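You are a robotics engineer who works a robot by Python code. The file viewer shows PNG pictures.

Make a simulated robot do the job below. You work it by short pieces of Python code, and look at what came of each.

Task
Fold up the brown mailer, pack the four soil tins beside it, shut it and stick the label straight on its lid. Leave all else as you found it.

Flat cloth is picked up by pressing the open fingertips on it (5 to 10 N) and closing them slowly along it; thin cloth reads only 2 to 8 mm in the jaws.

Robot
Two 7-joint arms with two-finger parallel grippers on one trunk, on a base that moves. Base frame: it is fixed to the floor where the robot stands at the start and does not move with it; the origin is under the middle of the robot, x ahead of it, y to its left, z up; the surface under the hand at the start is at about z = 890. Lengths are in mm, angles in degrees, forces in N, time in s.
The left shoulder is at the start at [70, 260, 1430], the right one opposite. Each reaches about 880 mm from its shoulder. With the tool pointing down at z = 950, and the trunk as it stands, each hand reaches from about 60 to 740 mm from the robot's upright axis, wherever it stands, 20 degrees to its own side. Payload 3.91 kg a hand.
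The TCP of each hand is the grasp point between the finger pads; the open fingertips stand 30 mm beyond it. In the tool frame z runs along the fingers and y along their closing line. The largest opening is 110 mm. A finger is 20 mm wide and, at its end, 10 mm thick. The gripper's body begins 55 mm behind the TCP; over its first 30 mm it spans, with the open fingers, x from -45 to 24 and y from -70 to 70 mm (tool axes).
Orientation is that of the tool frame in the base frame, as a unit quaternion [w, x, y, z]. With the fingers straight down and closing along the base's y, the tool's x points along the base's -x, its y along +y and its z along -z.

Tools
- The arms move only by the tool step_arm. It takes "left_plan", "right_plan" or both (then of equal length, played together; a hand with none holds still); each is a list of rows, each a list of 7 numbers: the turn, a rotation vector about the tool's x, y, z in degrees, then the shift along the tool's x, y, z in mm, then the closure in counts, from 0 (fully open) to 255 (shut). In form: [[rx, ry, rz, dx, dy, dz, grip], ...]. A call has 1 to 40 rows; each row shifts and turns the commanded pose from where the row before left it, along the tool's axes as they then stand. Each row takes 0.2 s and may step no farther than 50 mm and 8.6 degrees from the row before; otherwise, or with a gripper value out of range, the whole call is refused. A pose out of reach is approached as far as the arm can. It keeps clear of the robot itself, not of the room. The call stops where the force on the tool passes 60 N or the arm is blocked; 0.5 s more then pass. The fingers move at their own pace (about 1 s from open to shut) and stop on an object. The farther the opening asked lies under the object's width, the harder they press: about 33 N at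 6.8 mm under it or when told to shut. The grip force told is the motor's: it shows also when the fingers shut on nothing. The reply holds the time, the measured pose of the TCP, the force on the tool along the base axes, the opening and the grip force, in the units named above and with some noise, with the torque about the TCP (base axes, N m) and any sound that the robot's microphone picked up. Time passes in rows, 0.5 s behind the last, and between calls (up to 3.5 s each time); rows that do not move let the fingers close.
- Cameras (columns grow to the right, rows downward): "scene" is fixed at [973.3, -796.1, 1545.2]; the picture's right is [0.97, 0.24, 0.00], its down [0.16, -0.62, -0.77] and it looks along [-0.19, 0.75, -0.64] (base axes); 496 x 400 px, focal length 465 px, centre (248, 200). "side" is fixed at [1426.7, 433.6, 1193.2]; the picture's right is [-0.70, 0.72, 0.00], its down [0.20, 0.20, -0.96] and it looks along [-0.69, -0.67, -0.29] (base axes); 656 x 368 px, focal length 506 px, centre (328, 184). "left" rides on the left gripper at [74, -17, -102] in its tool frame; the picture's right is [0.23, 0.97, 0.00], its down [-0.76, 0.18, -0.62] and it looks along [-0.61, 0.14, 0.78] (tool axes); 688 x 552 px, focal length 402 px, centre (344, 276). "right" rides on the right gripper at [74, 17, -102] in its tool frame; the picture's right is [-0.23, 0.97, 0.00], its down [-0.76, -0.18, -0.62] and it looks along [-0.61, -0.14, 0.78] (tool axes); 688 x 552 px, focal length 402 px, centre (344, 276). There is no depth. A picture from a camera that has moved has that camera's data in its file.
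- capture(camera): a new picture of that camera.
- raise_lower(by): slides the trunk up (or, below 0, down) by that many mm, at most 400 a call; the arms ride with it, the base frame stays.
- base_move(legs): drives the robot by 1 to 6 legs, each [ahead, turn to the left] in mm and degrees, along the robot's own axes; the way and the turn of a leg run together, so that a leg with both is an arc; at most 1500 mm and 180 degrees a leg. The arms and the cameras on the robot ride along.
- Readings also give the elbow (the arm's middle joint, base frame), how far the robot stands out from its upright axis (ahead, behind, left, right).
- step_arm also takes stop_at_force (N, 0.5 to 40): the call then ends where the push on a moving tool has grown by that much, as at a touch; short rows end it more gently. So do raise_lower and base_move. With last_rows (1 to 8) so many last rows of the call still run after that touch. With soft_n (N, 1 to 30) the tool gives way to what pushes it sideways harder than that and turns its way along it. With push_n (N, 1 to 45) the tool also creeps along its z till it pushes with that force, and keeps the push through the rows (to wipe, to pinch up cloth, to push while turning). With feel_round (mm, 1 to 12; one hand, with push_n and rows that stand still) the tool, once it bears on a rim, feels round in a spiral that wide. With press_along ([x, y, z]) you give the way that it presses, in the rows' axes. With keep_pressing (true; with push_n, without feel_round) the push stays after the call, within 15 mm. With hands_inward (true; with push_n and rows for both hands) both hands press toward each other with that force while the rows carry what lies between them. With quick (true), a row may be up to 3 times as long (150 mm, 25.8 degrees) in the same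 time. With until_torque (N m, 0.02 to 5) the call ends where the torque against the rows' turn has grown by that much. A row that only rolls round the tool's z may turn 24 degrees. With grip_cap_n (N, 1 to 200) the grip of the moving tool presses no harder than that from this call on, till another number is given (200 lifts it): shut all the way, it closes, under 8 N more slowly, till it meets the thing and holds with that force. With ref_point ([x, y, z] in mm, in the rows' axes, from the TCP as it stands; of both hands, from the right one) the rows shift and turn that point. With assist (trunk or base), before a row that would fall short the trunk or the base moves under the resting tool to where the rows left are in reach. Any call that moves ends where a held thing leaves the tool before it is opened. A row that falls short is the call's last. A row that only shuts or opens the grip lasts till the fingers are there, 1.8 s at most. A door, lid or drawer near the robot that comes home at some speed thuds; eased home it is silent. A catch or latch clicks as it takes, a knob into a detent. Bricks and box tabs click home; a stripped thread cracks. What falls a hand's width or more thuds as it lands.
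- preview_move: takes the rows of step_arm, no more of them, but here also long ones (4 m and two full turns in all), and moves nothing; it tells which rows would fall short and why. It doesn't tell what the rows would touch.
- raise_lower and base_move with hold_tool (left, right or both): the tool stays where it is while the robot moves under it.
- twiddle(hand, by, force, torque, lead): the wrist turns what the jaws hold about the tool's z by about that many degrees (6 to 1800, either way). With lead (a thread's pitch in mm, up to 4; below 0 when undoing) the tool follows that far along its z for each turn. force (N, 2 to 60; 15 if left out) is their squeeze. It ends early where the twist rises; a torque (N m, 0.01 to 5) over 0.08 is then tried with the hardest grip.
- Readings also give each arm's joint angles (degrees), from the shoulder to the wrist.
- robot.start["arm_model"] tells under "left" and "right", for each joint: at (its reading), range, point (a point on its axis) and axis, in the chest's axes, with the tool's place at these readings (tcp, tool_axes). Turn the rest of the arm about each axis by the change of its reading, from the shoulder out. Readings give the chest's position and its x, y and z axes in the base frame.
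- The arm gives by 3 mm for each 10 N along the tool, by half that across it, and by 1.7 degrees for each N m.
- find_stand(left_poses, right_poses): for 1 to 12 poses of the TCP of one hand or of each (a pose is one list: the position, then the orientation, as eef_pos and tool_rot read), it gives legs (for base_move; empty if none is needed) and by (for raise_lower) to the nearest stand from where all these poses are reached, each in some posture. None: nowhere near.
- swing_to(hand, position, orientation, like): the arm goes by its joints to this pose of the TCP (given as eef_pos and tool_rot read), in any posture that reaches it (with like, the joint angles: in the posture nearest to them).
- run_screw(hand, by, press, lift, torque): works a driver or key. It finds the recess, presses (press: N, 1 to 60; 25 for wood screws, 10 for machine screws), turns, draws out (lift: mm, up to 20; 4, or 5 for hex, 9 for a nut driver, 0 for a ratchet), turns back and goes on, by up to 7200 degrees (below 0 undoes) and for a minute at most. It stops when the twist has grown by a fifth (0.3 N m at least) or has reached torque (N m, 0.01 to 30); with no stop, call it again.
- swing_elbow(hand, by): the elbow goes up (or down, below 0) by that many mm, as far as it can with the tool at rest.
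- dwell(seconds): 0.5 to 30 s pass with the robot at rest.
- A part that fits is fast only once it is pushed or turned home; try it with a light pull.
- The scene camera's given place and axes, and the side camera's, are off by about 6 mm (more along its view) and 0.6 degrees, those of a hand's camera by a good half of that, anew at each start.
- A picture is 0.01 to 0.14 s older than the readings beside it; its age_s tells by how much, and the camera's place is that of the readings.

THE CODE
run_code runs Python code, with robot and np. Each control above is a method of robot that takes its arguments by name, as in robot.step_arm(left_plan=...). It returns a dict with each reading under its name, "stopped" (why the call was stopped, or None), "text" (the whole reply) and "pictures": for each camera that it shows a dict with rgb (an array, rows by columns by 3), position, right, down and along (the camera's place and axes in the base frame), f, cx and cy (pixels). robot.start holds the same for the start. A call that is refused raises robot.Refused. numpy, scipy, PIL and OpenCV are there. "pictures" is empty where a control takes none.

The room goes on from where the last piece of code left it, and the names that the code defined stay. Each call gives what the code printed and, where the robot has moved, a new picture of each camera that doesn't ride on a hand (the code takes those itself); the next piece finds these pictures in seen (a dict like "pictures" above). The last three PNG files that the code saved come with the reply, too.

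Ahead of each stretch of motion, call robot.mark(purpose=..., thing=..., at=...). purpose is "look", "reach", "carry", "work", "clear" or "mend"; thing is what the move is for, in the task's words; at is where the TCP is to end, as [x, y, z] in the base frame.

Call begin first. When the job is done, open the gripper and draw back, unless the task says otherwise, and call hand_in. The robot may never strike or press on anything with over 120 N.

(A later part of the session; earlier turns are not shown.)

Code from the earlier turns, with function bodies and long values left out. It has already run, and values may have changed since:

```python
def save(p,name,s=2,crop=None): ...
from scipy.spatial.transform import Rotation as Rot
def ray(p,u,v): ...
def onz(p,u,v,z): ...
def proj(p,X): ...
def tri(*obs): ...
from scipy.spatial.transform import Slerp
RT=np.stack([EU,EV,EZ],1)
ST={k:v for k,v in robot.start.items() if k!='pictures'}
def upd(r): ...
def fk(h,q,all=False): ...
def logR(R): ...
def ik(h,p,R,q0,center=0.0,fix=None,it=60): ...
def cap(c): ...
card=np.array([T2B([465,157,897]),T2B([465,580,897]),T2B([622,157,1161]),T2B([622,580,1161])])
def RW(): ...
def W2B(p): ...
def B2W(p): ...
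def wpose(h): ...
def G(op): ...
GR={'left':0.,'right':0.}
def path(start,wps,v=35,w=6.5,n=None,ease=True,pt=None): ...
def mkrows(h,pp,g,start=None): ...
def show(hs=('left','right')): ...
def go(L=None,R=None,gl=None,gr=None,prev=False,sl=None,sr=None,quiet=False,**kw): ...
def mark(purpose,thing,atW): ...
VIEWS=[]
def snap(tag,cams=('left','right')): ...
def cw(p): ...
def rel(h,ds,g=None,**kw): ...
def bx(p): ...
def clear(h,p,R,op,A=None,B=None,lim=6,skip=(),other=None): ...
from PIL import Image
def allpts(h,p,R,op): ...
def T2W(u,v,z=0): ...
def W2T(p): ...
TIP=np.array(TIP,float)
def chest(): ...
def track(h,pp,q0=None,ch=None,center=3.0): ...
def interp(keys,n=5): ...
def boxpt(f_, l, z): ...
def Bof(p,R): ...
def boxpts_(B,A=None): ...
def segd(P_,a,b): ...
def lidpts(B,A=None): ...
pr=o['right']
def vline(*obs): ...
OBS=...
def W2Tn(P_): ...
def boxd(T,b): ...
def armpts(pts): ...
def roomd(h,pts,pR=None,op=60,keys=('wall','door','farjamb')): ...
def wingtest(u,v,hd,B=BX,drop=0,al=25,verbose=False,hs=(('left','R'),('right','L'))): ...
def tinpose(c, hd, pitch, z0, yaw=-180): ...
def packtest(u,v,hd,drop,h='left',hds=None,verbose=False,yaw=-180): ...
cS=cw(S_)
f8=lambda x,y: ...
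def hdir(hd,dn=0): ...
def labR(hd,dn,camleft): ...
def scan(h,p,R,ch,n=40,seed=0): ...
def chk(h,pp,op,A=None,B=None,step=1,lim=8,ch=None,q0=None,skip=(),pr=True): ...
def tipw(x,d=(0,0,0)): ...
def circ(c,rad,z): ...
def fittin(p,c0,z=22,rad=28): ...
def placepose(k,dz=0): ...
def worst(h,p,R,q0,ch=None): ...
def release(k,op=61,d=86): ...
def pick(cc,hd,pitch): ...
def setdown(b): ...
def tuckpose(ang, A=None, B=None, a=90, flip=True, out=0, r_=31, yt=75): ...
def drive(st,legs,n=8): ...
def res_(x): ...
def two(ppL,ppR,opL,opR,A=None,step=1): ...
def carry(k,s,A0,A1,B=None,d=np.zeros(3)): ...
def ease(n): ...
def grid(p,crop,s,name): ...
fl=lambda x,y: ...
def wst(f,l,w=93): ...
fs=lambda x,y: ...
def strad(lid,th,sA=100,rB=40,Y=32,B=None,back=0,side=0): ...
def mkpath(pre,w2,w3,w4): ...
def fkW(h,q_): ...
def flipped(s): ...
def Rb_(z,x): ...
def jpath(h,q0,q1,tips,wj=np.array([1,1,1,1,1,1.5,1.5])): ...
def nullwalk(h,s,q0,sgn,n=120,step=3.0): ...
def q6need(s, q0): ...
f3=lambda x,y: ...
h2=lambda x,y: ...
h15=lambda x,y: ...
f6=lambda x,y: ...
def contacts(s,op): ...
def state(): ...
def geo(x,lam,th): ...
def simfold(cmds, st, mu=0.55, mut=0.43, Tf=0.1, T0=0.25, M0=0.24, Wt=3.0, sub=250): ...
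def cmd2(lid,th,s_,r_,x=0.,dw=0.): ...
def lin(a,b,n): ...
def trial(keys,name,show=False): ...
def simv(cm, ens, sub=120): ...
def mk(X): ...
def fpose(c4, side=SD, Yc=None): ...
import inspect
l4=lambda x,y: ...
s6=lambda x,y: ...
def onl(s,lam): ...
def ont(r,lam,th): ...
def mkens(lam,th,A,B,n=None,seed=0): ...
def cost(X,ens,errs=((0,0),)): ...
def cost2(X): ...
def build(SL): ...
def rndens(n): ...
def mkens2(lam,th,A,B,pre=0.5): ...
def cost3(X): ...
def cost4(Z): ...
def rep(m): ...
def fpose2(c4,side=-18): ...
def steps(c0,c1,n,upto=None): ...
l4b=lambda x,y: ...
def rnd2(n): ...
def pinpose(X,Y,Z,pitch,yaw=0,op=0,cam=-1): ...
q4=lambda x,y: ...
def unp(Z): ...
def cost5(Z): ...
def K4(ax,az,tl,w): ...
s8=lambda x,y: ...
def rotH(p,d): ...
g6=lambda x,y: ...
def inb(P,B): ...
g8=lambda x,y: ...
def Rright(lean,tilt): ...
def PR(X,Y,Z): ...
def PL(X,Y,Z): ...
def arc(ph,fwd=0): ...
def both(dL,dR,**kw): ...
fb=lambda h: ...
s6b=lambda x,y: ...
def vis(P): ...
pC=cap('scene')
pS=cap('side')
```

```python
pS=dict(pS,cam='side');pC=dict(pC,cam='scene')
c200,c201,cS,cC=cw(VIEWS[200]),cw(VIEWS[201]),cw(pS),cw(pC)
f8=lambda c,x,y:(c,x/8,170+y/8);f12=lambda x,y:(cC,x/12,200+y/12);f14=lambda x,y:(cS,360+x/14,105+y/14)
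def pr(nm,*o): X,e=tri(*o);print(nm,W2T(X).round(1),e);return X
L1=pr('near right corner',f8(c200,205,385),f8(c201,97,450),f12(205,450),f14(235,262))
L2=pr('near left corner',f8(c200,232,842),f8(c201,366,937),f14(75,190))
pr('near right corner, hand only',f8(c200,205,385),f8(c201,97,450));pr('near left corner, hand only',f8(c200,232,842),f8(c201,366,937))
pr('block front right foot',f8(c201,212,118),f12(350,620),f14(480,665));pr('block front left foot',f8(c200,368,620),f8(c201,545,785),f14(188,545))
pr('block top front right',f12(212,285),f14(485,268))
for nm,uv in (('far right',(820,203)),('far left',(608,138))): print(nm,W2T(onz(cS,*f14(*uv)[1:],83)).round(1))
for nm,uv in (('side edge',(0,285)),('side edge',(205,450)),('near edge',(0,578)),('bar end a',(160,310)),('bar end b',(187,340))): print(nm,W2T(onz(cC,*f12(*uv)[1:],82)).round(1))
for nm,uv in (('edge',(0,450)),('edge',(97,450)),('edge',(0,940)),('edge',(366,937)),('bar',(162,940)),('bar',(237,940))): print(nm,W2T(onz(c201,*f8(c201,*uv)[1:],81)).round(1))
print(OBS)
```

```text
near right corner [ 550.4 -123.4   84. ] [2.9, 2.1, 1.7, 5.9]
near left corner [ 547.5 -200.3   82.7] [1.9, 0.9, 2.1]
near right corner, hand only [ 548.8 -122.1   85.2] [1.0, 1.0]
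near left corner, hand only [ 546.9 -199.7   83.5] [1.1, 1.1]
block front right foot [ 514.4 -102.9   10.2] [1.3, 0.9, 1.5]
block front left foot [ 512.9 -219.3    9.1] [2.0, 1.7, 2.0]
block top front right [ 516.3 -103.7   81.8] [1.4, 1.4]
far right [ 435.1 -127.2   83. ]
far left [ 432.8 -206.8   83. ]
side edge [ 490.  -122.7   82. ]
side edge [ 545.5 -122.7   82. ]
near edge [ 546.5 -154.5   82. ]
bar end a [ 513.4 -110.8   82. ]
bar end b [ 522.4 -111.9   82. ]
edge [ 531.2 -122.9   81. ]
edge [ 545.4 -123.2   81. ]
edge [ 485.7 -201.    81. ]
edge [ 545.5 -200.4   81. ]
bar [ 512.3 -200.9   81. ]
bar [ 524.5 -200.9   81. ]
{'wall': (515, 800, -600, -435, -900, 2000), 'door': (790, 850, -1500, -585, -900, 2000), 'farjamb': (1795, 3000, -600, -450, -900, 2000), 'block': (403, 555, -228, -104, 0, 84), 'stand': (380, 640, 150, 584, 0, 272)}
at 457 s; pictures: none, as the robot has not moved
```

```python
sL,sR=wpose('left'),wpose('right')
RLb=labR(180.3,3,True);print((RT.T@RW()@RLb).round(2))
pre=(T2W(592,-162,86),RLb);fin=(T2W(536,-162,83.5),RLb)
Rm=Rot.from_matrix(sL[1]);mid=Slerp([0,1],Rot.from_matrix([sL[1],RLb]))(0.6).as_matrix()
ppL=path(sL,[(T2W(700,-70,102),mid),(T2W(635,-150,90),RLb),pre],v=32,w=6,pt=TIP);n=len(ppL)
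chk('left',ppL+[(fin[0]-RLb@TIP,RLb)],24,step=1)
tr=track('left',ppL+[(fin[0]-RLb@TIP,RLb)]);print(W2Tn(tr[-1][2]).round());P_,r_=armpts(tr[-1][2]);T_=W2Tn(P_);print('low over bench',(T_[:,2]-r_)[T_[:,0]<933+r_].min())
RRh=Rright(0,-22)
ppR=path(sR,[(bx([80,24,92]),sR[1]),(bx([-25,48,135]),RRh)],n=n,pt=TIP)
print([t[0].round() for t in track('right',ppR)][::3]);two(ppL,ppR,24,40,step=2)
prs=[(bx([x,20,71])-RRh@TIP,RRh) for x in (-50,0,45)];print([(t[0].round(),round(t[1],1)) for t in track('right',ppR+prs)[-3:]])
r=go(ppL+[(fin[0]-RLb@TIP,RLb)],ppR,prev=True)
r=robot.preview_move(right_plan=mkrows('right',ppR+prs,255));print(r['text'])
```

```text
[[ 0.  -0.1 -1. ]
 [-1.  -0.  -0. ]
 [ 0.   1.  -0.1]]
0 [769.  41.  93.] q [34, 28, -57, 110, -5, -77, -26] e 0.0 arm-box 121 arm-room 99 hand-room 246 []
1 [760.  23.  96.] q [43, 33, -74, 111, 8, -76, -22] e 0.0 arm-box 126 arm-room 60 hand-room 229 []
2 [748.   3.  99.] q [55, 36, -96, 111, 27, -77, -21] e 0.0 arm-box 130 arm-room 33 hand-room 210 []
3 [734. -19. 101.] q [67, 33, -120, 109, 51, -79, -23] e 0.1 arm-box 135 arm-room 38 hand-room 189 []
4 [719. -43. 102.] q [81, 27, -145, 108, 54, -84, -3] e 0.1 arm-box 140 arm-room 76 hand-room 167 []
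5 [702. -67. 102.] q [85, 27, -137, 108, -18, -89, 62] e 0.0 arm-box 146 arm-room 77 hand-room 147 []
6 [685. -92. 101.] q [81, 27, -131, 104, -43, -93, 85] e 0.0 arm-box 153 arm-room 77 hand-room 129 []
7 [ 668. -118.   97.] q [77, 27, -129, 98, -54, -97, 96] e 0.0 arm-box 163 arm-room 75 hand-room 112 []
8 [ 650. -139.   93.] q [76, 27, -130, 93, -56, -99, 101] e 0.0 arm-box 169 arm-room 77 hand-room 95 []
9 [ 631. -152.   90.] q [75, 26, -133, 87, -55, -98, 104] e 0.0 arm-box 168 arm-room 85 hand-room 76 []
10 [ 611. -159.   88.] q [78, 23, -140, 83, -52, -93, 108] e 0.0 arm-box 172 arm-room 101 hand-room 56 []
11 [ 592. -162.   86.] q [80, 21, -146, 81, -45, -88, 106] e 0.0 arm-box 175 arm-room 112 hand-room 37 []
12 [ 536. -162.   84.] q [62, 32, -127, 64, 53, -65, 2] e 0.0 arm-box 184 arm-room 44 hand-room -18 []
[[1232. -235.  465.]
 [1201. -300.  465.]
 [1098. -317.  420.]
 [ 865. -338.  292.]
 [ 788. -231.   99.]
 [ 755. -161.   95.]
 [ 700. -161.   92.]]
low over bench 36.96257220175039
[array([  88.,    1., -110.,   78.,  -69.,   -9.,   71.]), array([  92.,    1., -111.,   80.,  -69.,   -7.,   72.]), array([  94.,    3., -110.,   79.,  -67.,   -8.,   70.]), array([  92.,    4., -106.,   71.,  -66.,  -11.,   61.])]
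hands [90, 128, 173, 219, 267, 299]
[(array([ 80.,  -5., -97.,  43., -61., -16.,  39.]), 0.0), (array([ 79.,   2., -95.,  64., -67., -25.,  51.]), 0.0), (array([  81.,    5., -100.,   78.,  -68.,  -26.,   64.]), 0.0)]
PREVIEW 13 every row is in reach
every row is in reach
at 457 s; pictures: scene, side
```

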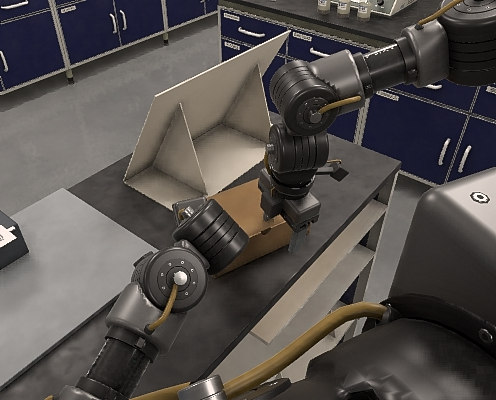

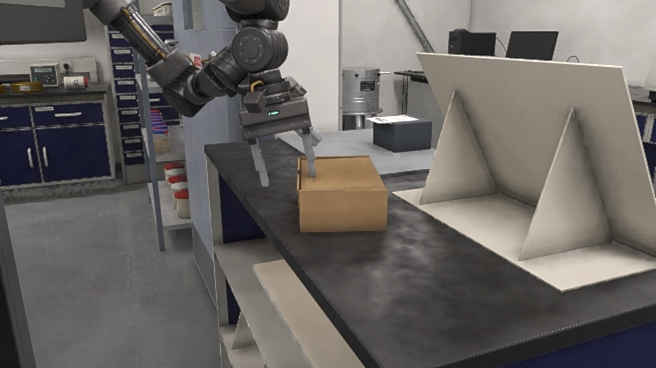

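```python
chN=chest();q0=np.array(ST['left_joint angles'])
c,A_=chN
for qs in ([19,11,-17,64,39,0,-65],[25,20,-35,70,45,-10,-55],[15,5,0,70,30,0,-75]):
    q_,e=ik('left',A_.T@(W2B(ppL[-1][0])-c),A_.T@RW()@RLb,np.array(qs,float),center=0.0);pts=B2W(fk('left',q_,True)[2]@A_.T+c);print(q_.round(),round(e,2),W2Tn(pts)[3].round(),round(roomd('left',pts)))
```

```text
[ 14.  13. -20.  81.  42. -15. -77.] 0.0 [1062. -318.  112.] 174
[ 18.  21. -37.  79.  52. -21. -68.] 0.0 [1027. -349.  131.] 147
[ 12.   5.  -6.  83.  31. -10. -87.] 0.0 [1089. -280.  103.] 193
at 457 s; pictures: none, as the robot has not moved
```

```python
qT,e=ik('left',A_.T@(W2B(ppL[-1][0])-c),A_.T@RW()@RLb,np.array([16,15,-26,80,45,-17,-73.]));print(qT.round())
def lowb(pts):
    P_,r_=armpts(pts);T_=W2Tn(P_);return (T_[:,2]-r_)[T_[:,0]<933+r_].min()
ppJ=[]
for t in np.linspace(0,1,11):
    q_=q0+(qT-q0)*t;p,R=fkW('left',q_);pts=B2W(fk('left',q_,True)[2]@A_.T+c);ppJ.append((p,R));g_=W2Tn(allpts('left',p,R,24)[::3])
    print(round(t,1),W2T(p+R@TIP).round(),(RT.T@RW()@R[:,2]).round(2),'hand low',g_[:,2].min().round(),'arm low',lowb(pts).round(),'room',round(roomd('left',pts)),'block',round(boxd(g_,OBS['block']).min()),clear('left',p,R,24,lim=12))
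for nm,pz in (('pre',ppL[-1]),('fin',(fin[0]-RLb@TIP,RLb)),('mid',ppL[5])):
    print(nm,[(a[0].round().astype(int).tolist(),round(roomd('left',a[2])),round(lowb(a[2]))) for a in scan('left',*pz,chN,n=30)][:9])
```

```text
[ 15.  16. -26.  81.  46. -17. -74.]
0.0 [778.  55.  90.] [-0.6  0.4 -0.7] hand low 75.0 arm low 89.0 room 136 block 261 []
0.1 [760.  61.  88.] [-0.6  0.4 -0.6] hand low 71.0 arm low 84.0 room 141 block 249 []
0.2 [738.  61.  88.] [-0.7  0.5 -0.6] hand low 70.0 arm low 79.0 room 147 block 232 []
0.3 [715.  55.  88.] [-0.7  0.5 -0.5] hand low 69.0 arm low 74.0 room 153 block 211 []
0.4 [689.  42.  89.] [-0.8  0.5 -0.5] hand low 69.0 arm low 70.0 room 159 block 184 []
0.5 [664.  23.  89.] [-0.8  0.4 -0.4] hand low 67.0 arm low 72.0 room 166 block 154 []
0.6 [641.  -4.  89.] [-0.9  0.4 -0.3] hand low 60.0 arm low 67.0 room 169 block 119 []
0.7 [621. -37.  89.] [-0.9  0.3 -0.3] hand low 52.0 arm low 61.0 room 171 block 84 []
0.8 [605. -75.  88.] [-1.   0.2 -0.2] hand low 44.0 arm low 58.0 room 171 block 52 []
0.9 [ 595. -117.   87.] [-1.   0.1 -0.1] hand low 37.0 arm low 51.0 room 169 block 40 []
1.0 [ 592. -162.   86.] [-1.  -0.  -0.1] hand low 30.0 arm low 39.0 room 165 block 38 []
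pre [([14, 14, -22, 81, 43, -15, -76], 170, 39), ([13, 10, -14, 82, 37, -12, -81], 183, 37), ([19, 23, -41, 79, 55, -23, -65], 141, 39), ([24, 27, -52, 77, 60, -29, -59], 122, 39), ([12, 0, 3, 83, 24, -8, -93], 203, 33), ([37, 33, -83, 74, 71, -44, -45], 78, 39), ([80, 21, -147, 81, -43, -89, 104], 110, 39), ([64, -23, 135, 77, -62, -31, -167], 216, 39)]
fin [([22, 15, -22, 68, 38, -12, -70], 152, 37), ([29, 25, -50, 65, 51, -25, -51], 112, 37), ([21, 10, -12, 69, 32, -8, -78], 167, 37), ([34, 29, -64, 63, 55, -32, -42], 93, 37), ([20, 4, 0, 70, 25, -5, -86], 183, 37), ([52, 33, -106, 62, 59, -54, -16], 50, 37), ([47, 33, -94, 62, 59, -48, -24], 60, 37), ([21, -4, 17, 71, 12, -2, -100], 201, 37)]
mid [([11, 14, -35, 106, 51, -44, -94], 220, 75), ([7, 6, -23, 107, 42, -40, -101], 253, 81), ([17, 22, -48, 105, 60, -48, -88], 178, 77), ([81, 27, -126, 106, -50, -89, 85], 81, 108), ([83, 27, -130, 107, -38, -89, 76], 78, 108)]
at 457 s; pictures: none, as the robot has not moved
```

```python
ppR=path(sR,[(bx([78,24,94]),sR[1]),(bx([-22,48,135]),RRh)],n=8,pt=TIP)
gr=[GR['right']]*3+[G(55),G(35),G(15),255,255]
print([clear('right',*p,o_,lim=4) for p,o_ in zip(ppR,(71,71,71,55,35,15,0,0))])
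mark('clear','brown mailer',ppR[-1][0]);r=go(None,ppR,gr=gr)
pT,RT_l=ppL[-1];Rb=RW()@RT_l;qx=Rot.from_matrix(Rb).as_quat()
mark('reach','label',pT)
r=upd(robot.swing_to(hand='left',position=W2B(pT).tolist(),orientation=[qx[3],*qx[:3]],like=qT.tolist()));print(r['stopped']);show()
sL=wpose('left');print(W2T(sL[0]+sL[1]@TIP).round(1),np.degrees(logR(RLb.T@sL[1])))
o=snap('labpre',('left','right','side','scene'));pL,pR,pS,pC=o['left'],o['right'],o['side'],o['scene']
save(pL,'a.png',2);save(pR,'b.png',2)
```

```text
[[], [], [], [], [], [], [], []]
rows 8 t 459.2 stopped: None {"right joints allow a turn about the tool's z of": [130.0, -250.0], 'stops so far': '1, the hardest at 104 N'}
left tcp [ 23.5 196.2 107.8] tip [ 43.  185.6  87.7] z [0.65, -0.35, -0.67] x [0.47, 0.88, -0.0] F [0.5 0.5 0.1] op 0.4 2.2 q [29, 22, -46, 109, -13, -77, -30]
right tcp [ 32.   -5.2 158.6] tip [ 42.3  -8.2 130.6] z [0.34, -0.1, -0.93] x [-0.29, -0.96, -0.0] F [ 0.   0.4 -0.2] op 23.0 0.1 q [92, 3, -108, 66, -63, -8, 57]
None
left tcp [189.1 410.6  87.4] tip [219.  412.1  85.9] z [1.0, 0.05, -0.05] x [-0.05, 1.0, 0.0] F [-1.3 -0.1 -1. ] op 0.4 2.1 q [15, 16, -25, 81, 45, -16, -74]
right tcp [ 31.5  -4.8 158.7] tip [ 41.7  -7.9 130.7] z [0.34, -0.1, -0.93] x [-0.29, -0.96, 0.0] F [ 0.3 -0.6  0.2] op 0.0 7.5 q [93, 3, -110, 66, -62, -7, 58]
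[ 590.8 -161.4   85.9] [-0.1  0.   0.1]
at 462 s; pictures: scene, side, a.png, b.png
```

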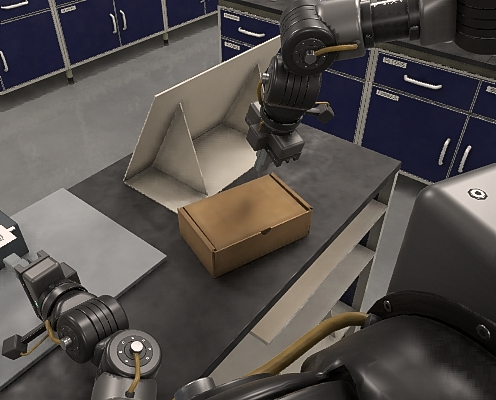

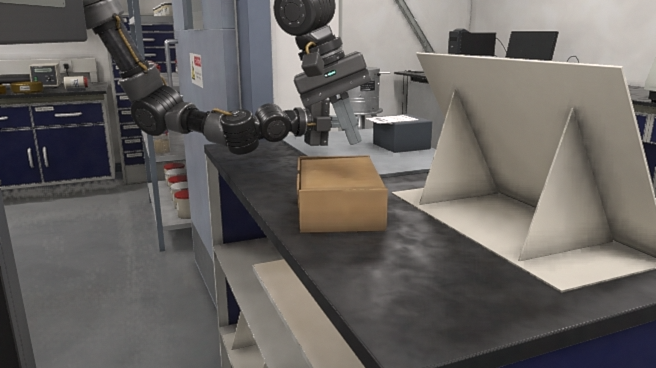

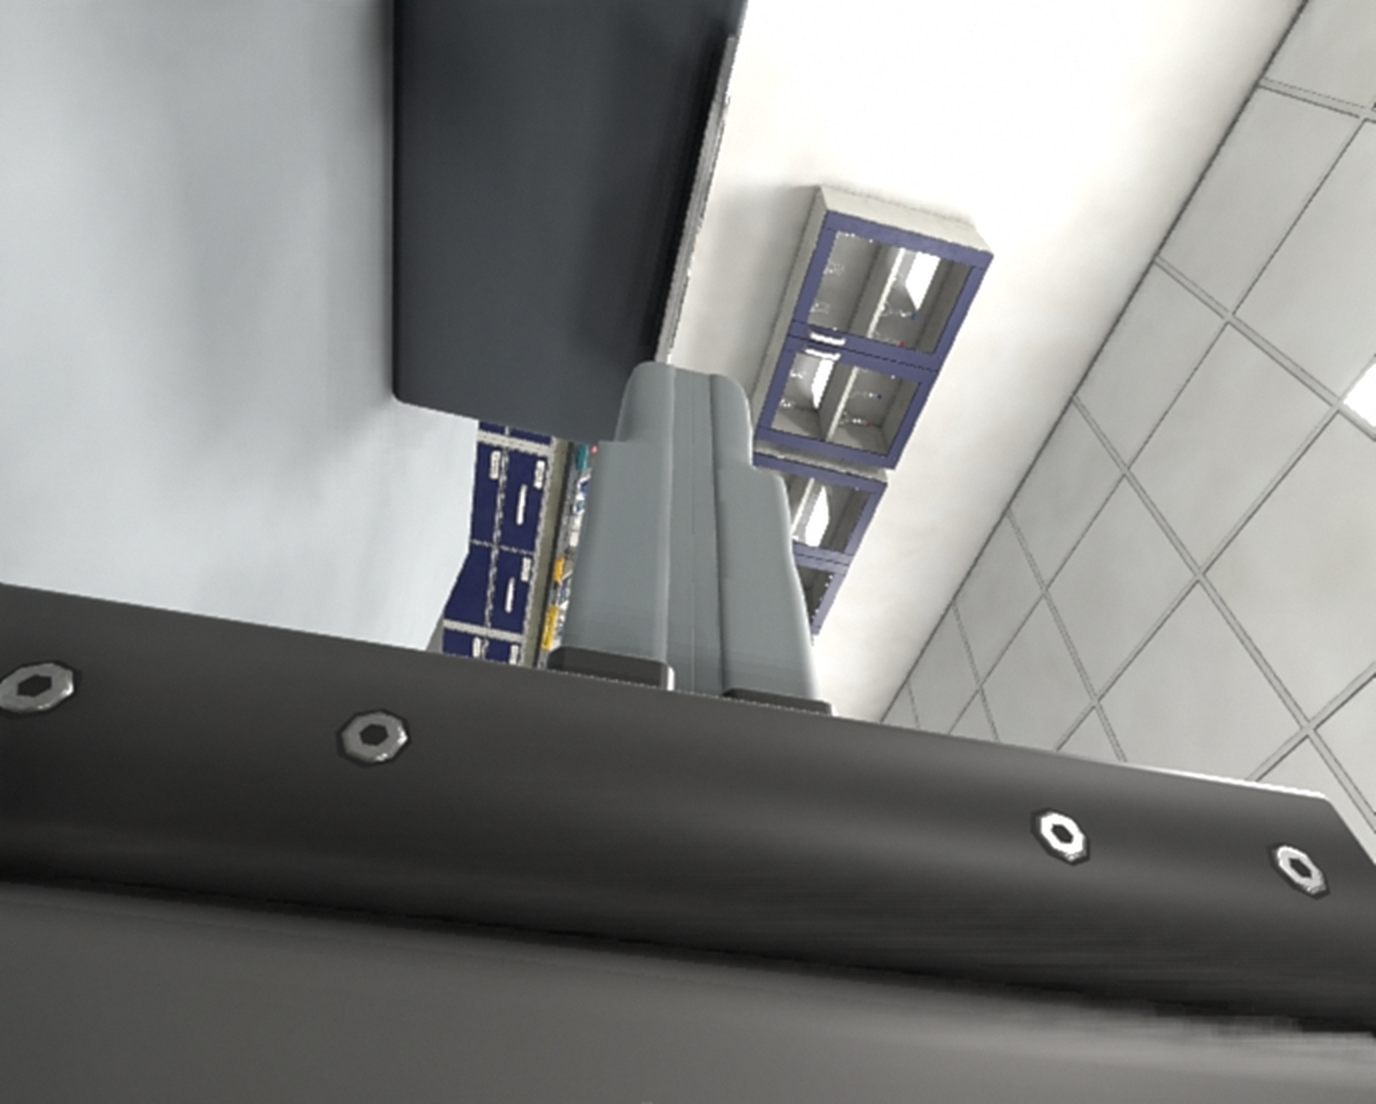

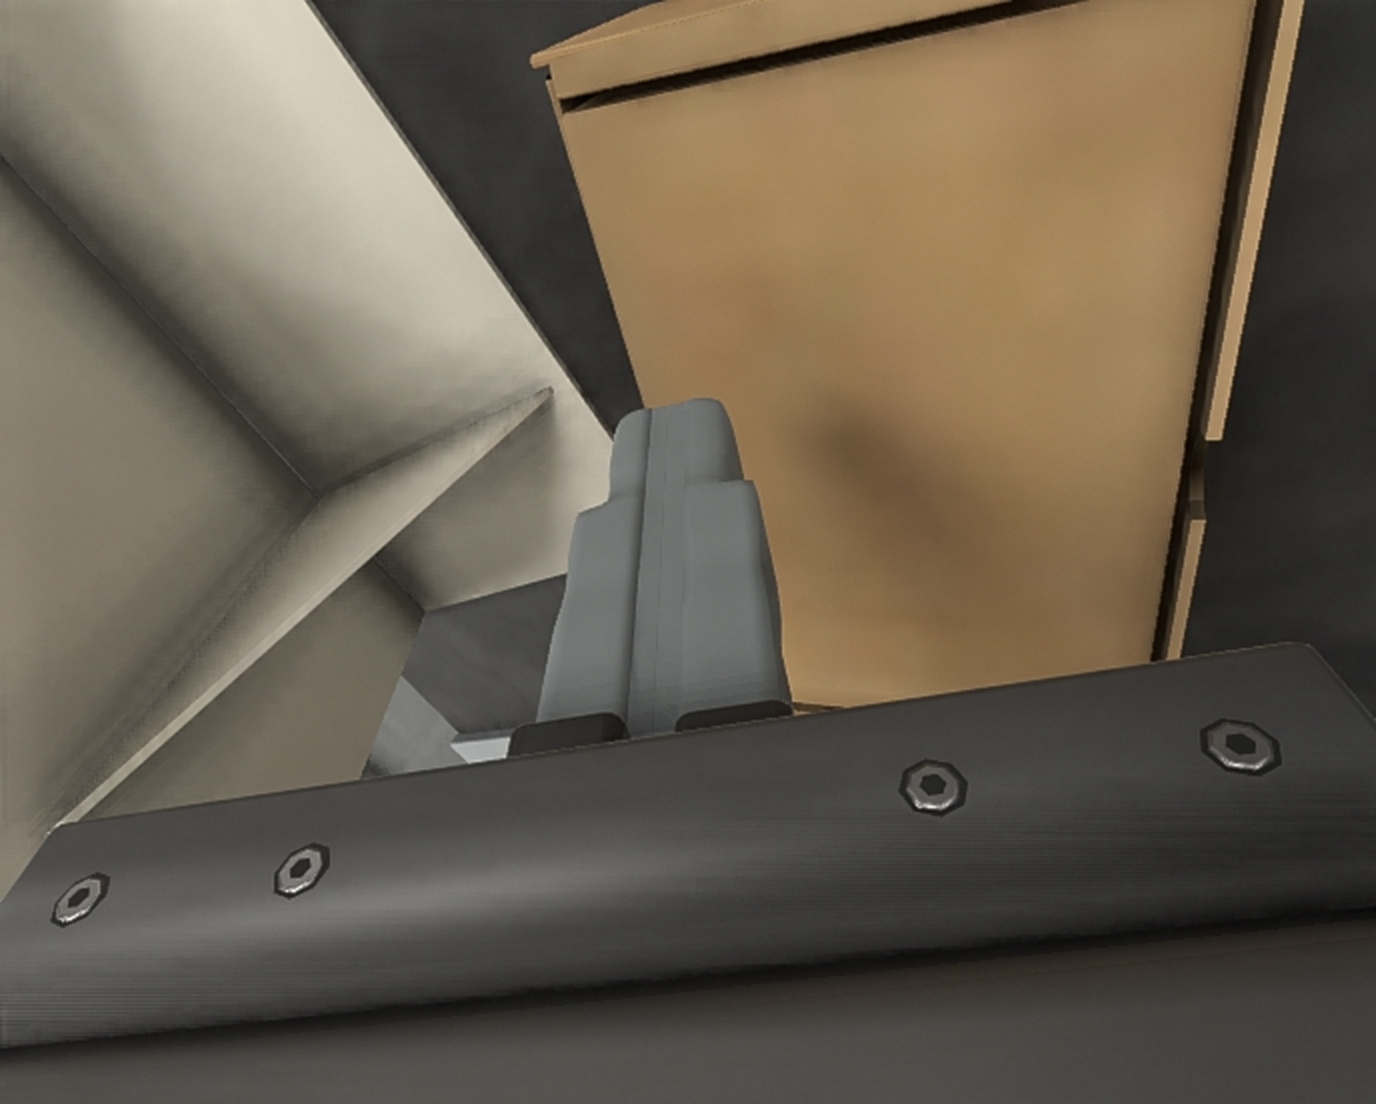

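```python
grid(pL,(300,0,400,200),6,'a.png')
c_=cw(pL);print(W2T(c_['position']).round(1))
for nm,P in (('L1',T2W(548.5,-123,84)),('L2',T2W(547,-200.3,83.3)),('bar l',T2W(523,-212,81)),('top',T2W(515,-220,81)),('tip',sL[0]+sL[1]@np.array([9.5,0,29.5]))): print(nm,((proj(c_,P)-[300,0])*6).round())
grid(pS,(340,100,445,160),11,'c.png')
```

```text
[ 717.9 -229.5   80.6]
L1 [ 129. 1419.]
L2 [350. 397.]
bar l [368. 138.]
top [399.  -6.]
tip [ 248. 1117.]
at 462 s; pictures: a.png, c.png
```

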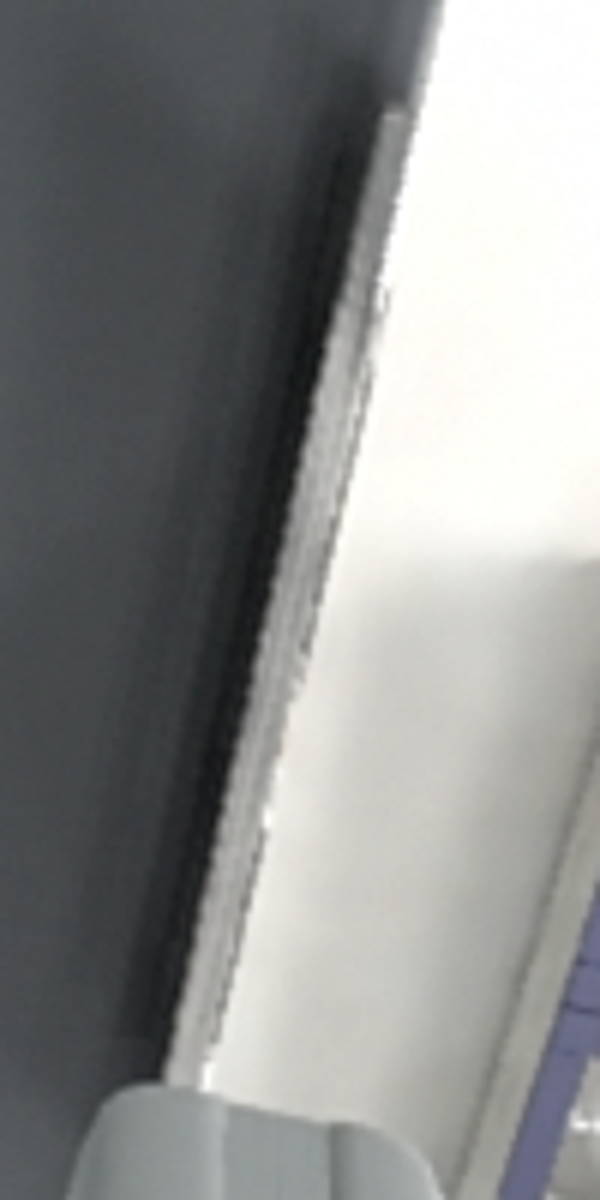

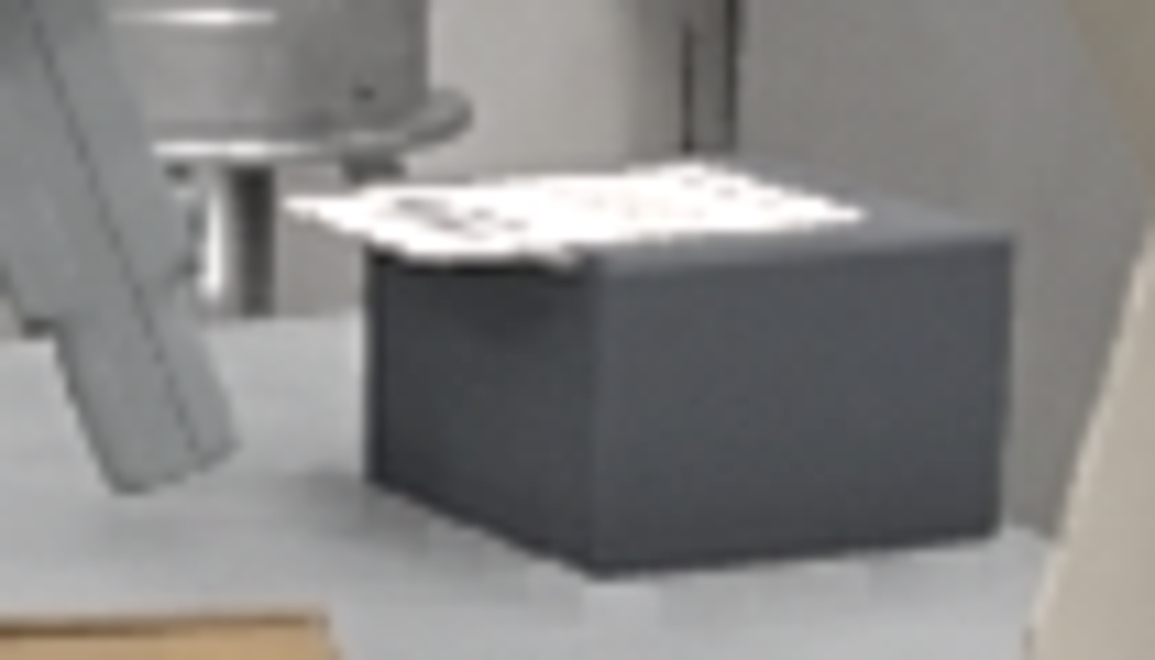

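```python
RLg=labR(180.3,1.5,True);tg=T2W(535.5,-161.7,83)
pp=path(sL,[(T2W(560,-161.7,83.2),RLg),(tg,RLg)],n=7,pt=TIP)
print([W2T(p+R@TIP).round(1) for p,R in pp])
mark('reach','label',pp[-1][0])
r=go(pp,None,gl=G(22),stop_at_force=8)
sL=wpose('left');print(W2T(sL[0]+sL[1]@TIP).round(1),np.degrees(logR(RLg.T@sL[1])))
o=snap('labin',('left','side','scene'));pL,pS,pC=o['left'],o['side'],o['scene']
grid(pL,(240,0,460,330),4,'a.png');grid(pC,(0,200,70,290),10,'b.png');grid(pS,(340,100,445,160),10,'c.png')
```

```text
[array([ 584.8, -161.5,   85.1]), array([ 576.9, -161.6,   84.2]), array([ 567.9, -161.7,   83.5]), array([ 558.5, -161.7,   83.2]), array([ 549.4, -161.7,   83.1]), array([ 541.5, -161.7,   83. ]), array([ 535.5, -161.7,   83. ])]
rows 7 t 464.2 stopped: None {"left joints allow a turn about the tool's z of": [200.0, -190.0], 'stops so far': '1, the hardest at 104 N'}
left tcp [244.3 412.1  83.7] tip [274.2 413.6  83. ] z [1.0, 0.05, -0.02] x [-0.05, 1.0, -0.0] F [ 0.5 -0.5  0.4] op 22.1 0.0 q [22, 15, -24, 67, 40, -11, -68]
right tcp [ 31.5  -4.6 158.7] tip [ 41.7  -7.7 130.7] z [0.34, -0.1, -0.93] x [-0.29, -0.96, 0.0] F [0.6 0.8 0. ] op 0.0 6.8 q [93, 3, -110, 66, -62, -7, 58]
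[ 535.5 -160.3   83. ] [-0.1 -0.1 -0.2]
at 464 s; pictures: scene, side, a.png, b.png, c.png
```

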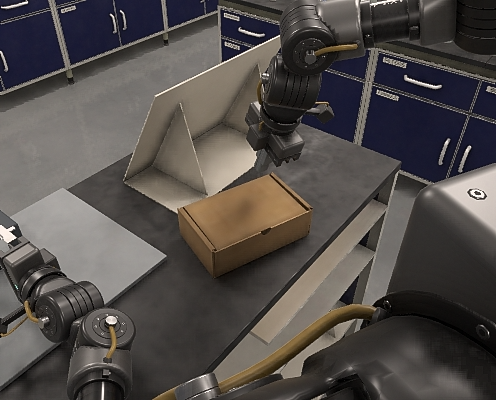

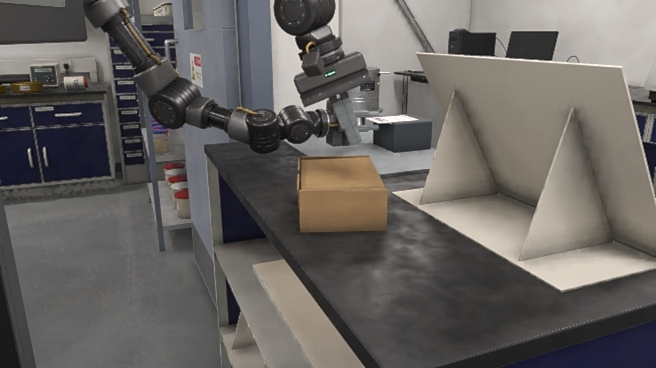

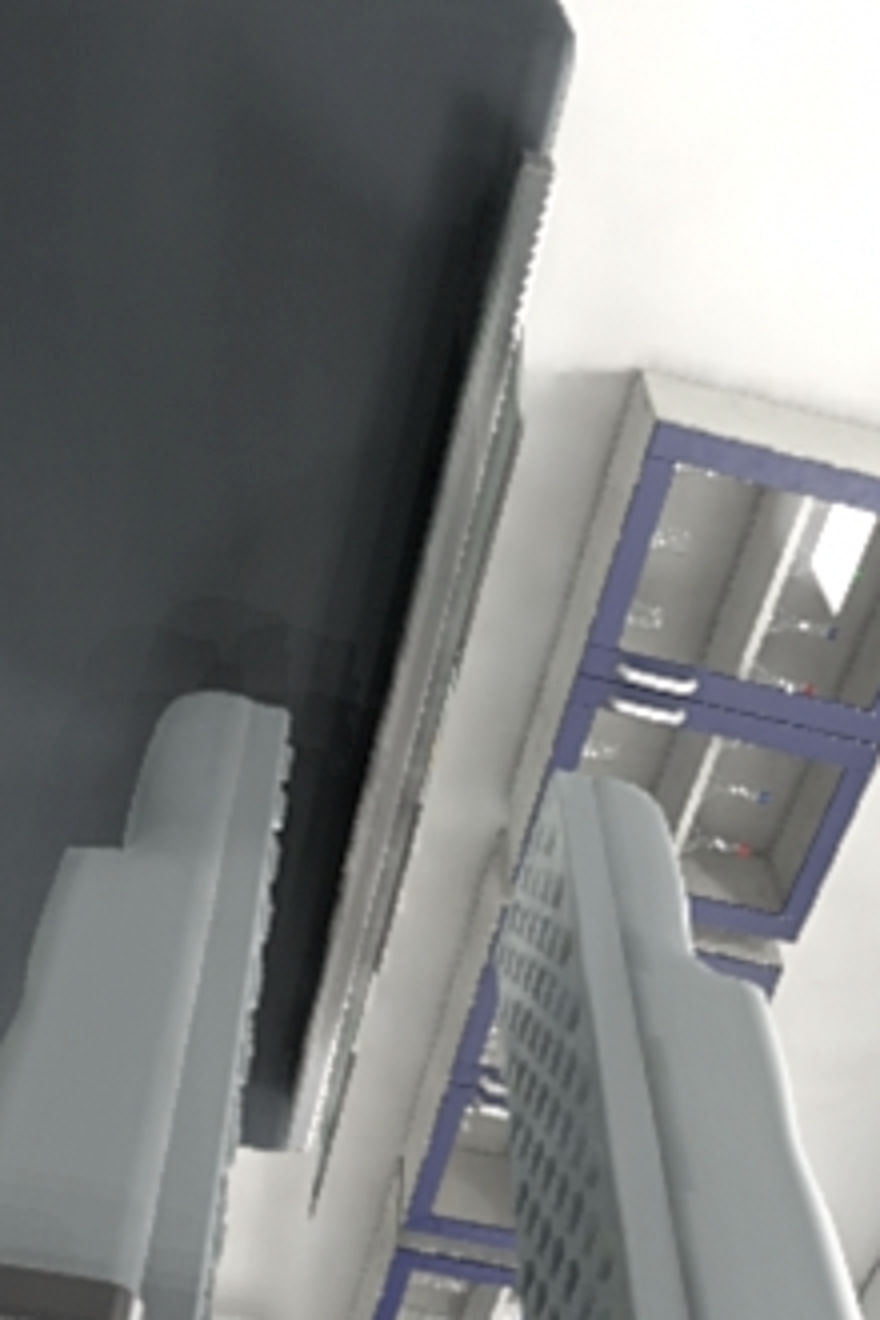

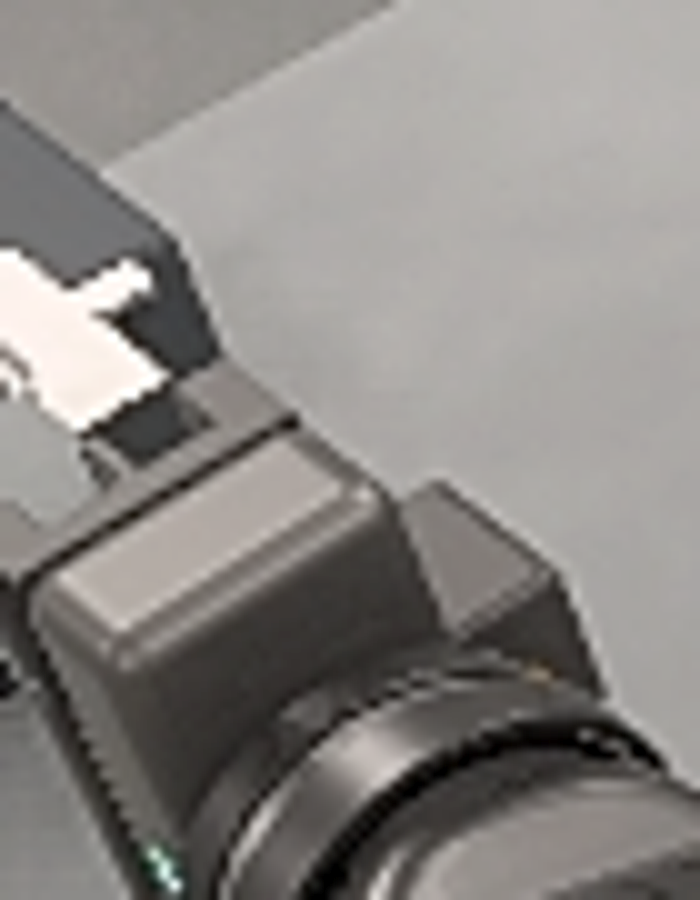

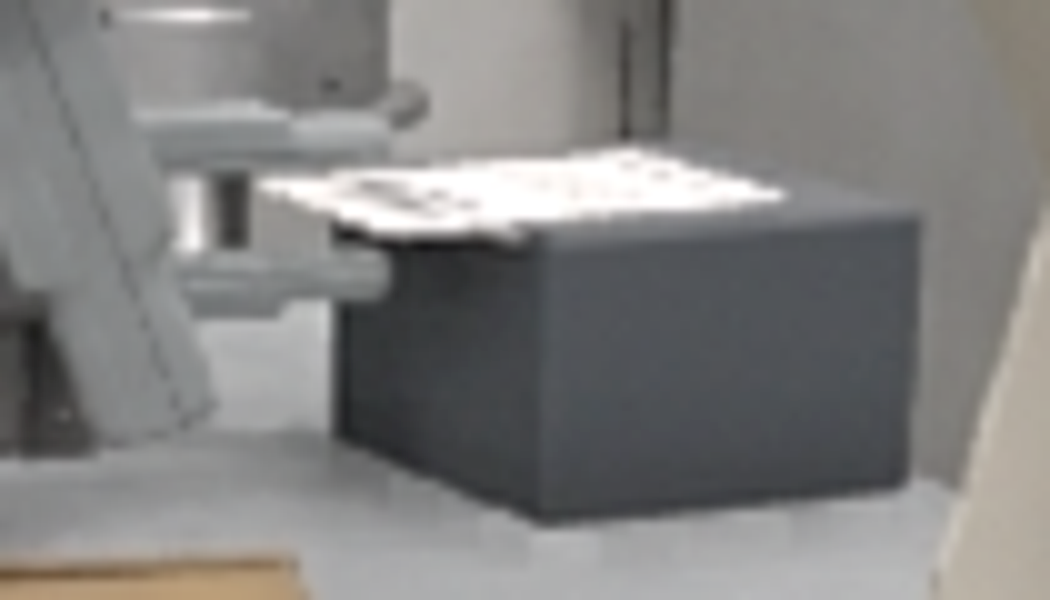

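```python
c_=cw(pL);Rl=sL[1]
def ray_t(uv):
    o_,d_=ray(c_,*uv);return Rl.T@(o_-sL[0]),Rl.T@d_
def at_x(uv,x):
    o_,d_=ray_t(uv);return (o_+d_*(x-o_[0])/d_[0]).round(1)
k4=lambda x,y:(240+x/4,y/4)
print('near left corner',at_x(k4(522,425),40),'near right',at_x(k4(312,1218),-37),'tips',at_x(k4(290,710),9.5),at_x(k4(556,772),9.5),'bar ends',at_x(k4(540,165),51),at_x(k4(300,1148),-49))
mark('reach','label',sL[0])
r=rel('left',[[0,0,0]],g=255,grip_cap_n=25,quiet=True)
r=rel('left',[[0,0,0]]*2,g=255)
o=snap('labgrip',('left','side'));pL,pS=o['left'],o['side']
grid(pL,(240,0,460,330),4,'a.png');grid(pS,(340,100,445,160),10,'c.png')
```

```text
near left corner [40.   1.  19.7] near right [-37.    0.4  21.1] tips [  9.5 -10.9  33.2] [ 9.5 12.9 32.2] bar ends [51.   1.2 56.6] [-49.   -0.2  45.9]
rows 1 t 465.2 stopped: None {'left_mean force': [-0.25, 0.2, 0.13], 'right_mean force': [-0.11, 0.18, -0.16], "left joints allow a turn about the tool's z of": [200.0, -190.0], 'stops so far': '1, the hardest at 104 N'}
rows 2 t 465.7 stopped: None {'left_mean force': [-0.71, 1.54, 0.73], 'right_mean force': [-0.27, 0.03, 0.05], "left joints allow a turn about the tool's z of": [200.0, -190.0], 'stops so far': '1, the hardest at 104 N'}
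left tcp [244.7 412.9  85.6] tip [274.7 414.4  84.9] z [1.0, 0.05, -0.02] x [-0.05, 1.0, -0.0] F [ 1.1 -1.1  1.5] op 0.6 2.0 q [22, 15, -24, 67, 40, -11, -68]
right tcp [ 31.4  -4.9 158.8] tip [ 41.6  -8.  130.8] z [0.34, -0.1, -0.93] x [-0.29, -0.96, 0.0] F [0.3 0.3 0.2] op 0.0 8.0 q [93, 3, -110, 66, -62, -7, 58]
at 466 s; pictures: scene, side, a.png, c.png
```

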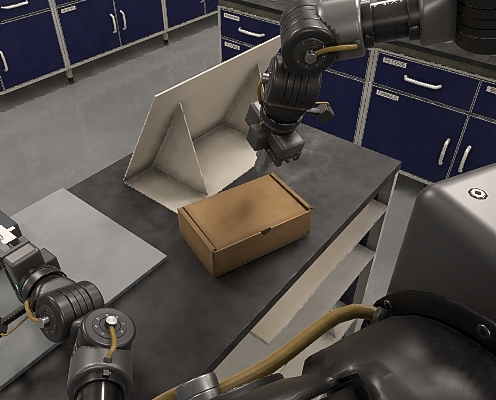

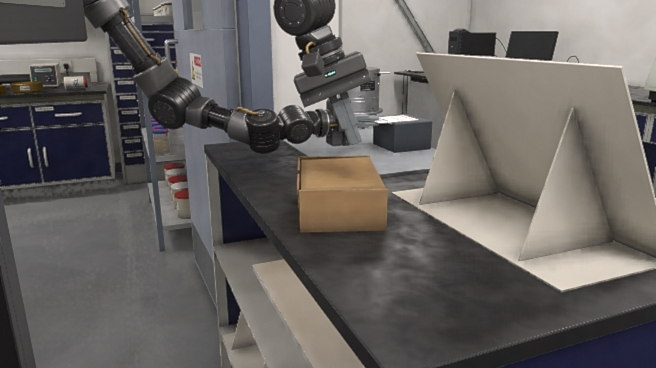

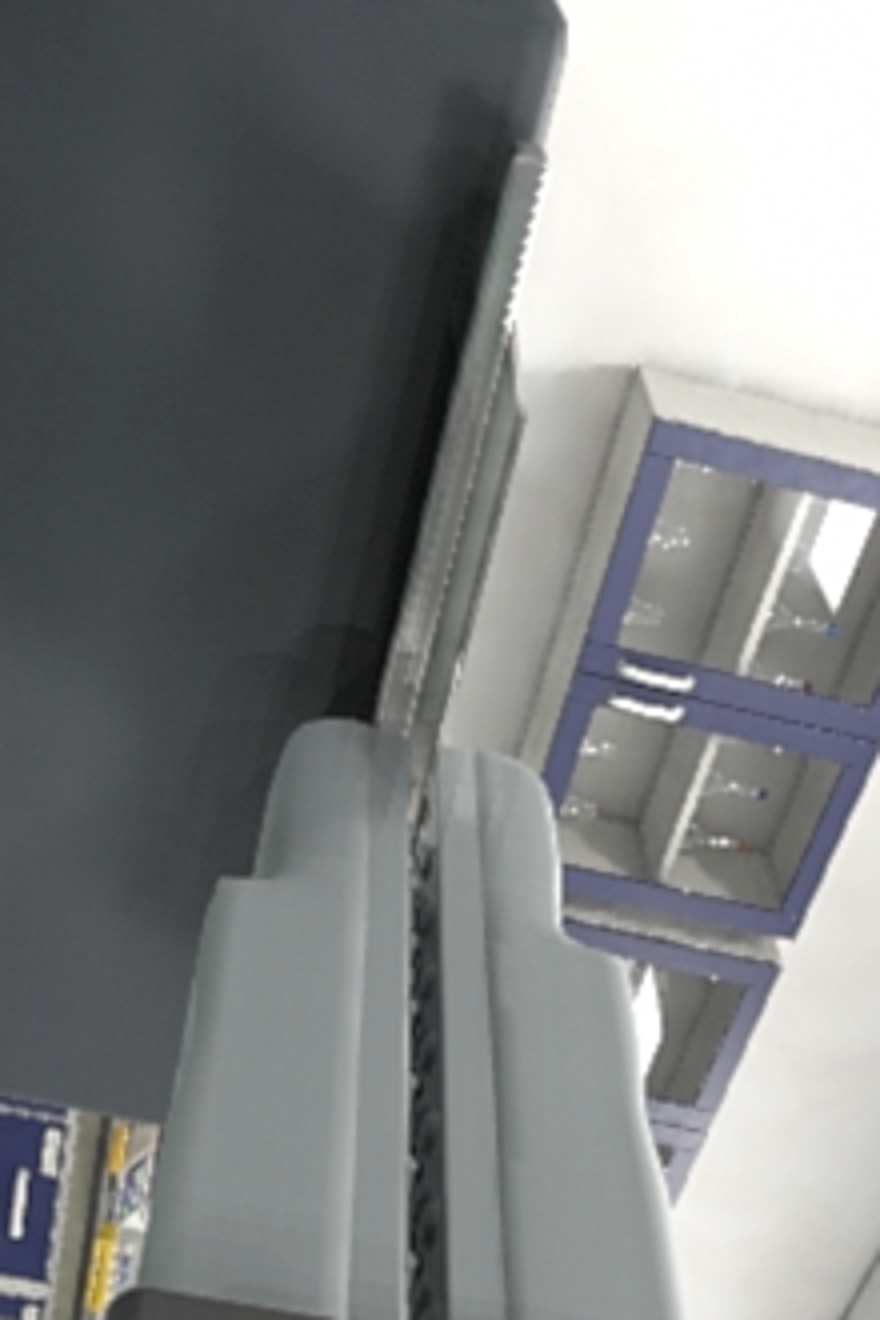

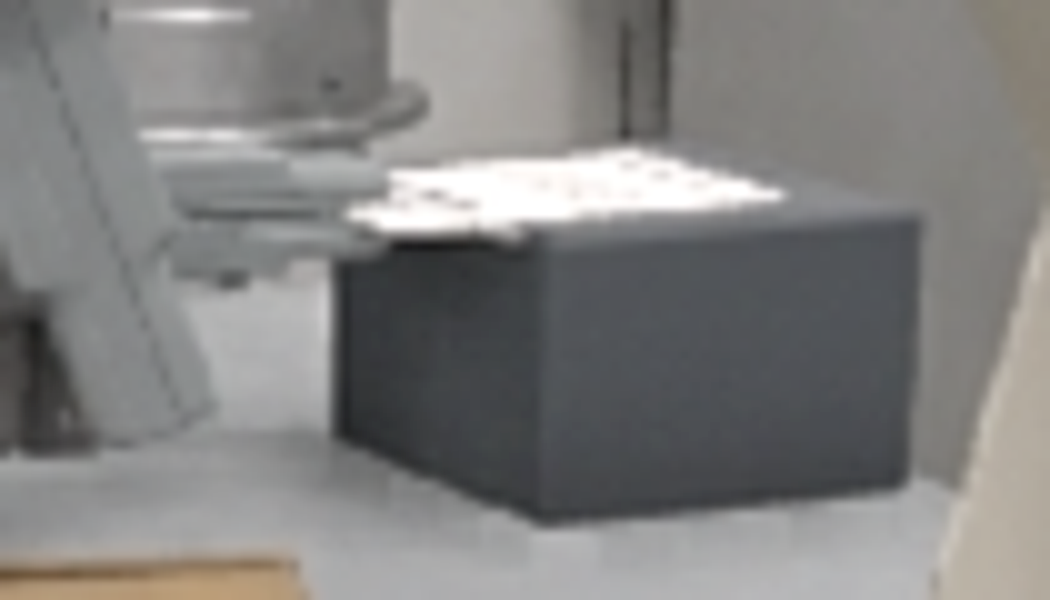

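```python
r=upd(robot.dwell(seconds=0.5));print(r['text'][:1500])
o=snap('labgrip2',('left',));pL=o['left'];grid(pL,(280,130,420,330),6,'a.png')
```

```text
t: 466.2
left_eef_pos: [450.2, -376.7, 976.9]
left_tool_rot: [-0.38, -0.392, 0.599, 0.586]
left_ft_force: [-0.6, 2.5, 1.3]
left_mean force: [-0.54, 1.5, 0.9]
left_wrist_torque: [0.02, 0.07, -0.04]
left_gripper_width: 0.6
left_gripper_force: 2.4
left_joint angles: [22.2, 15.3, -23.8, 66.8, 40.1, -10.6, -68.3]
left_elbow: [800.4, -689.5, 1027.3]
right_eef_pos: [828.3, -99.0, 1050.0]
right_tool_rot: [-0.166, 0.904, 0.388, -0.071]
right_ft_force: [0.0, -0.2, 0.1]
right_mean force: [-0.32, 0.2, -0.35]
right_wrist_torque: [0.02, 0.02, 0.01]
right_gripper_width: 0.0
right_gripper_force: 7.6
right_joint angles: [92.7, 2.7, -110.3, 66.1, -61.5, -7.3, 58.4]
right_elbow: [1118.2, -144.0, 1364.4]
trunk travel left (down, up): [-866.0, 74.0]
robot x, y, heading: [1213.9, -646.3, 129.9]
stands out: [731.0, 284.0, 454.0, 328.0]
chest position: [1219.0, -646.6, 1356.8]
chest axes: [[-0.6425, 0.7663, -0.0003], [-0.7663, -0.6425, 0.0001], [-0.0001, 0.0003, 1.0]]
stops so far: 1, the hardest at 104 N
at 466 s; pictures: scene, side, a.png
```

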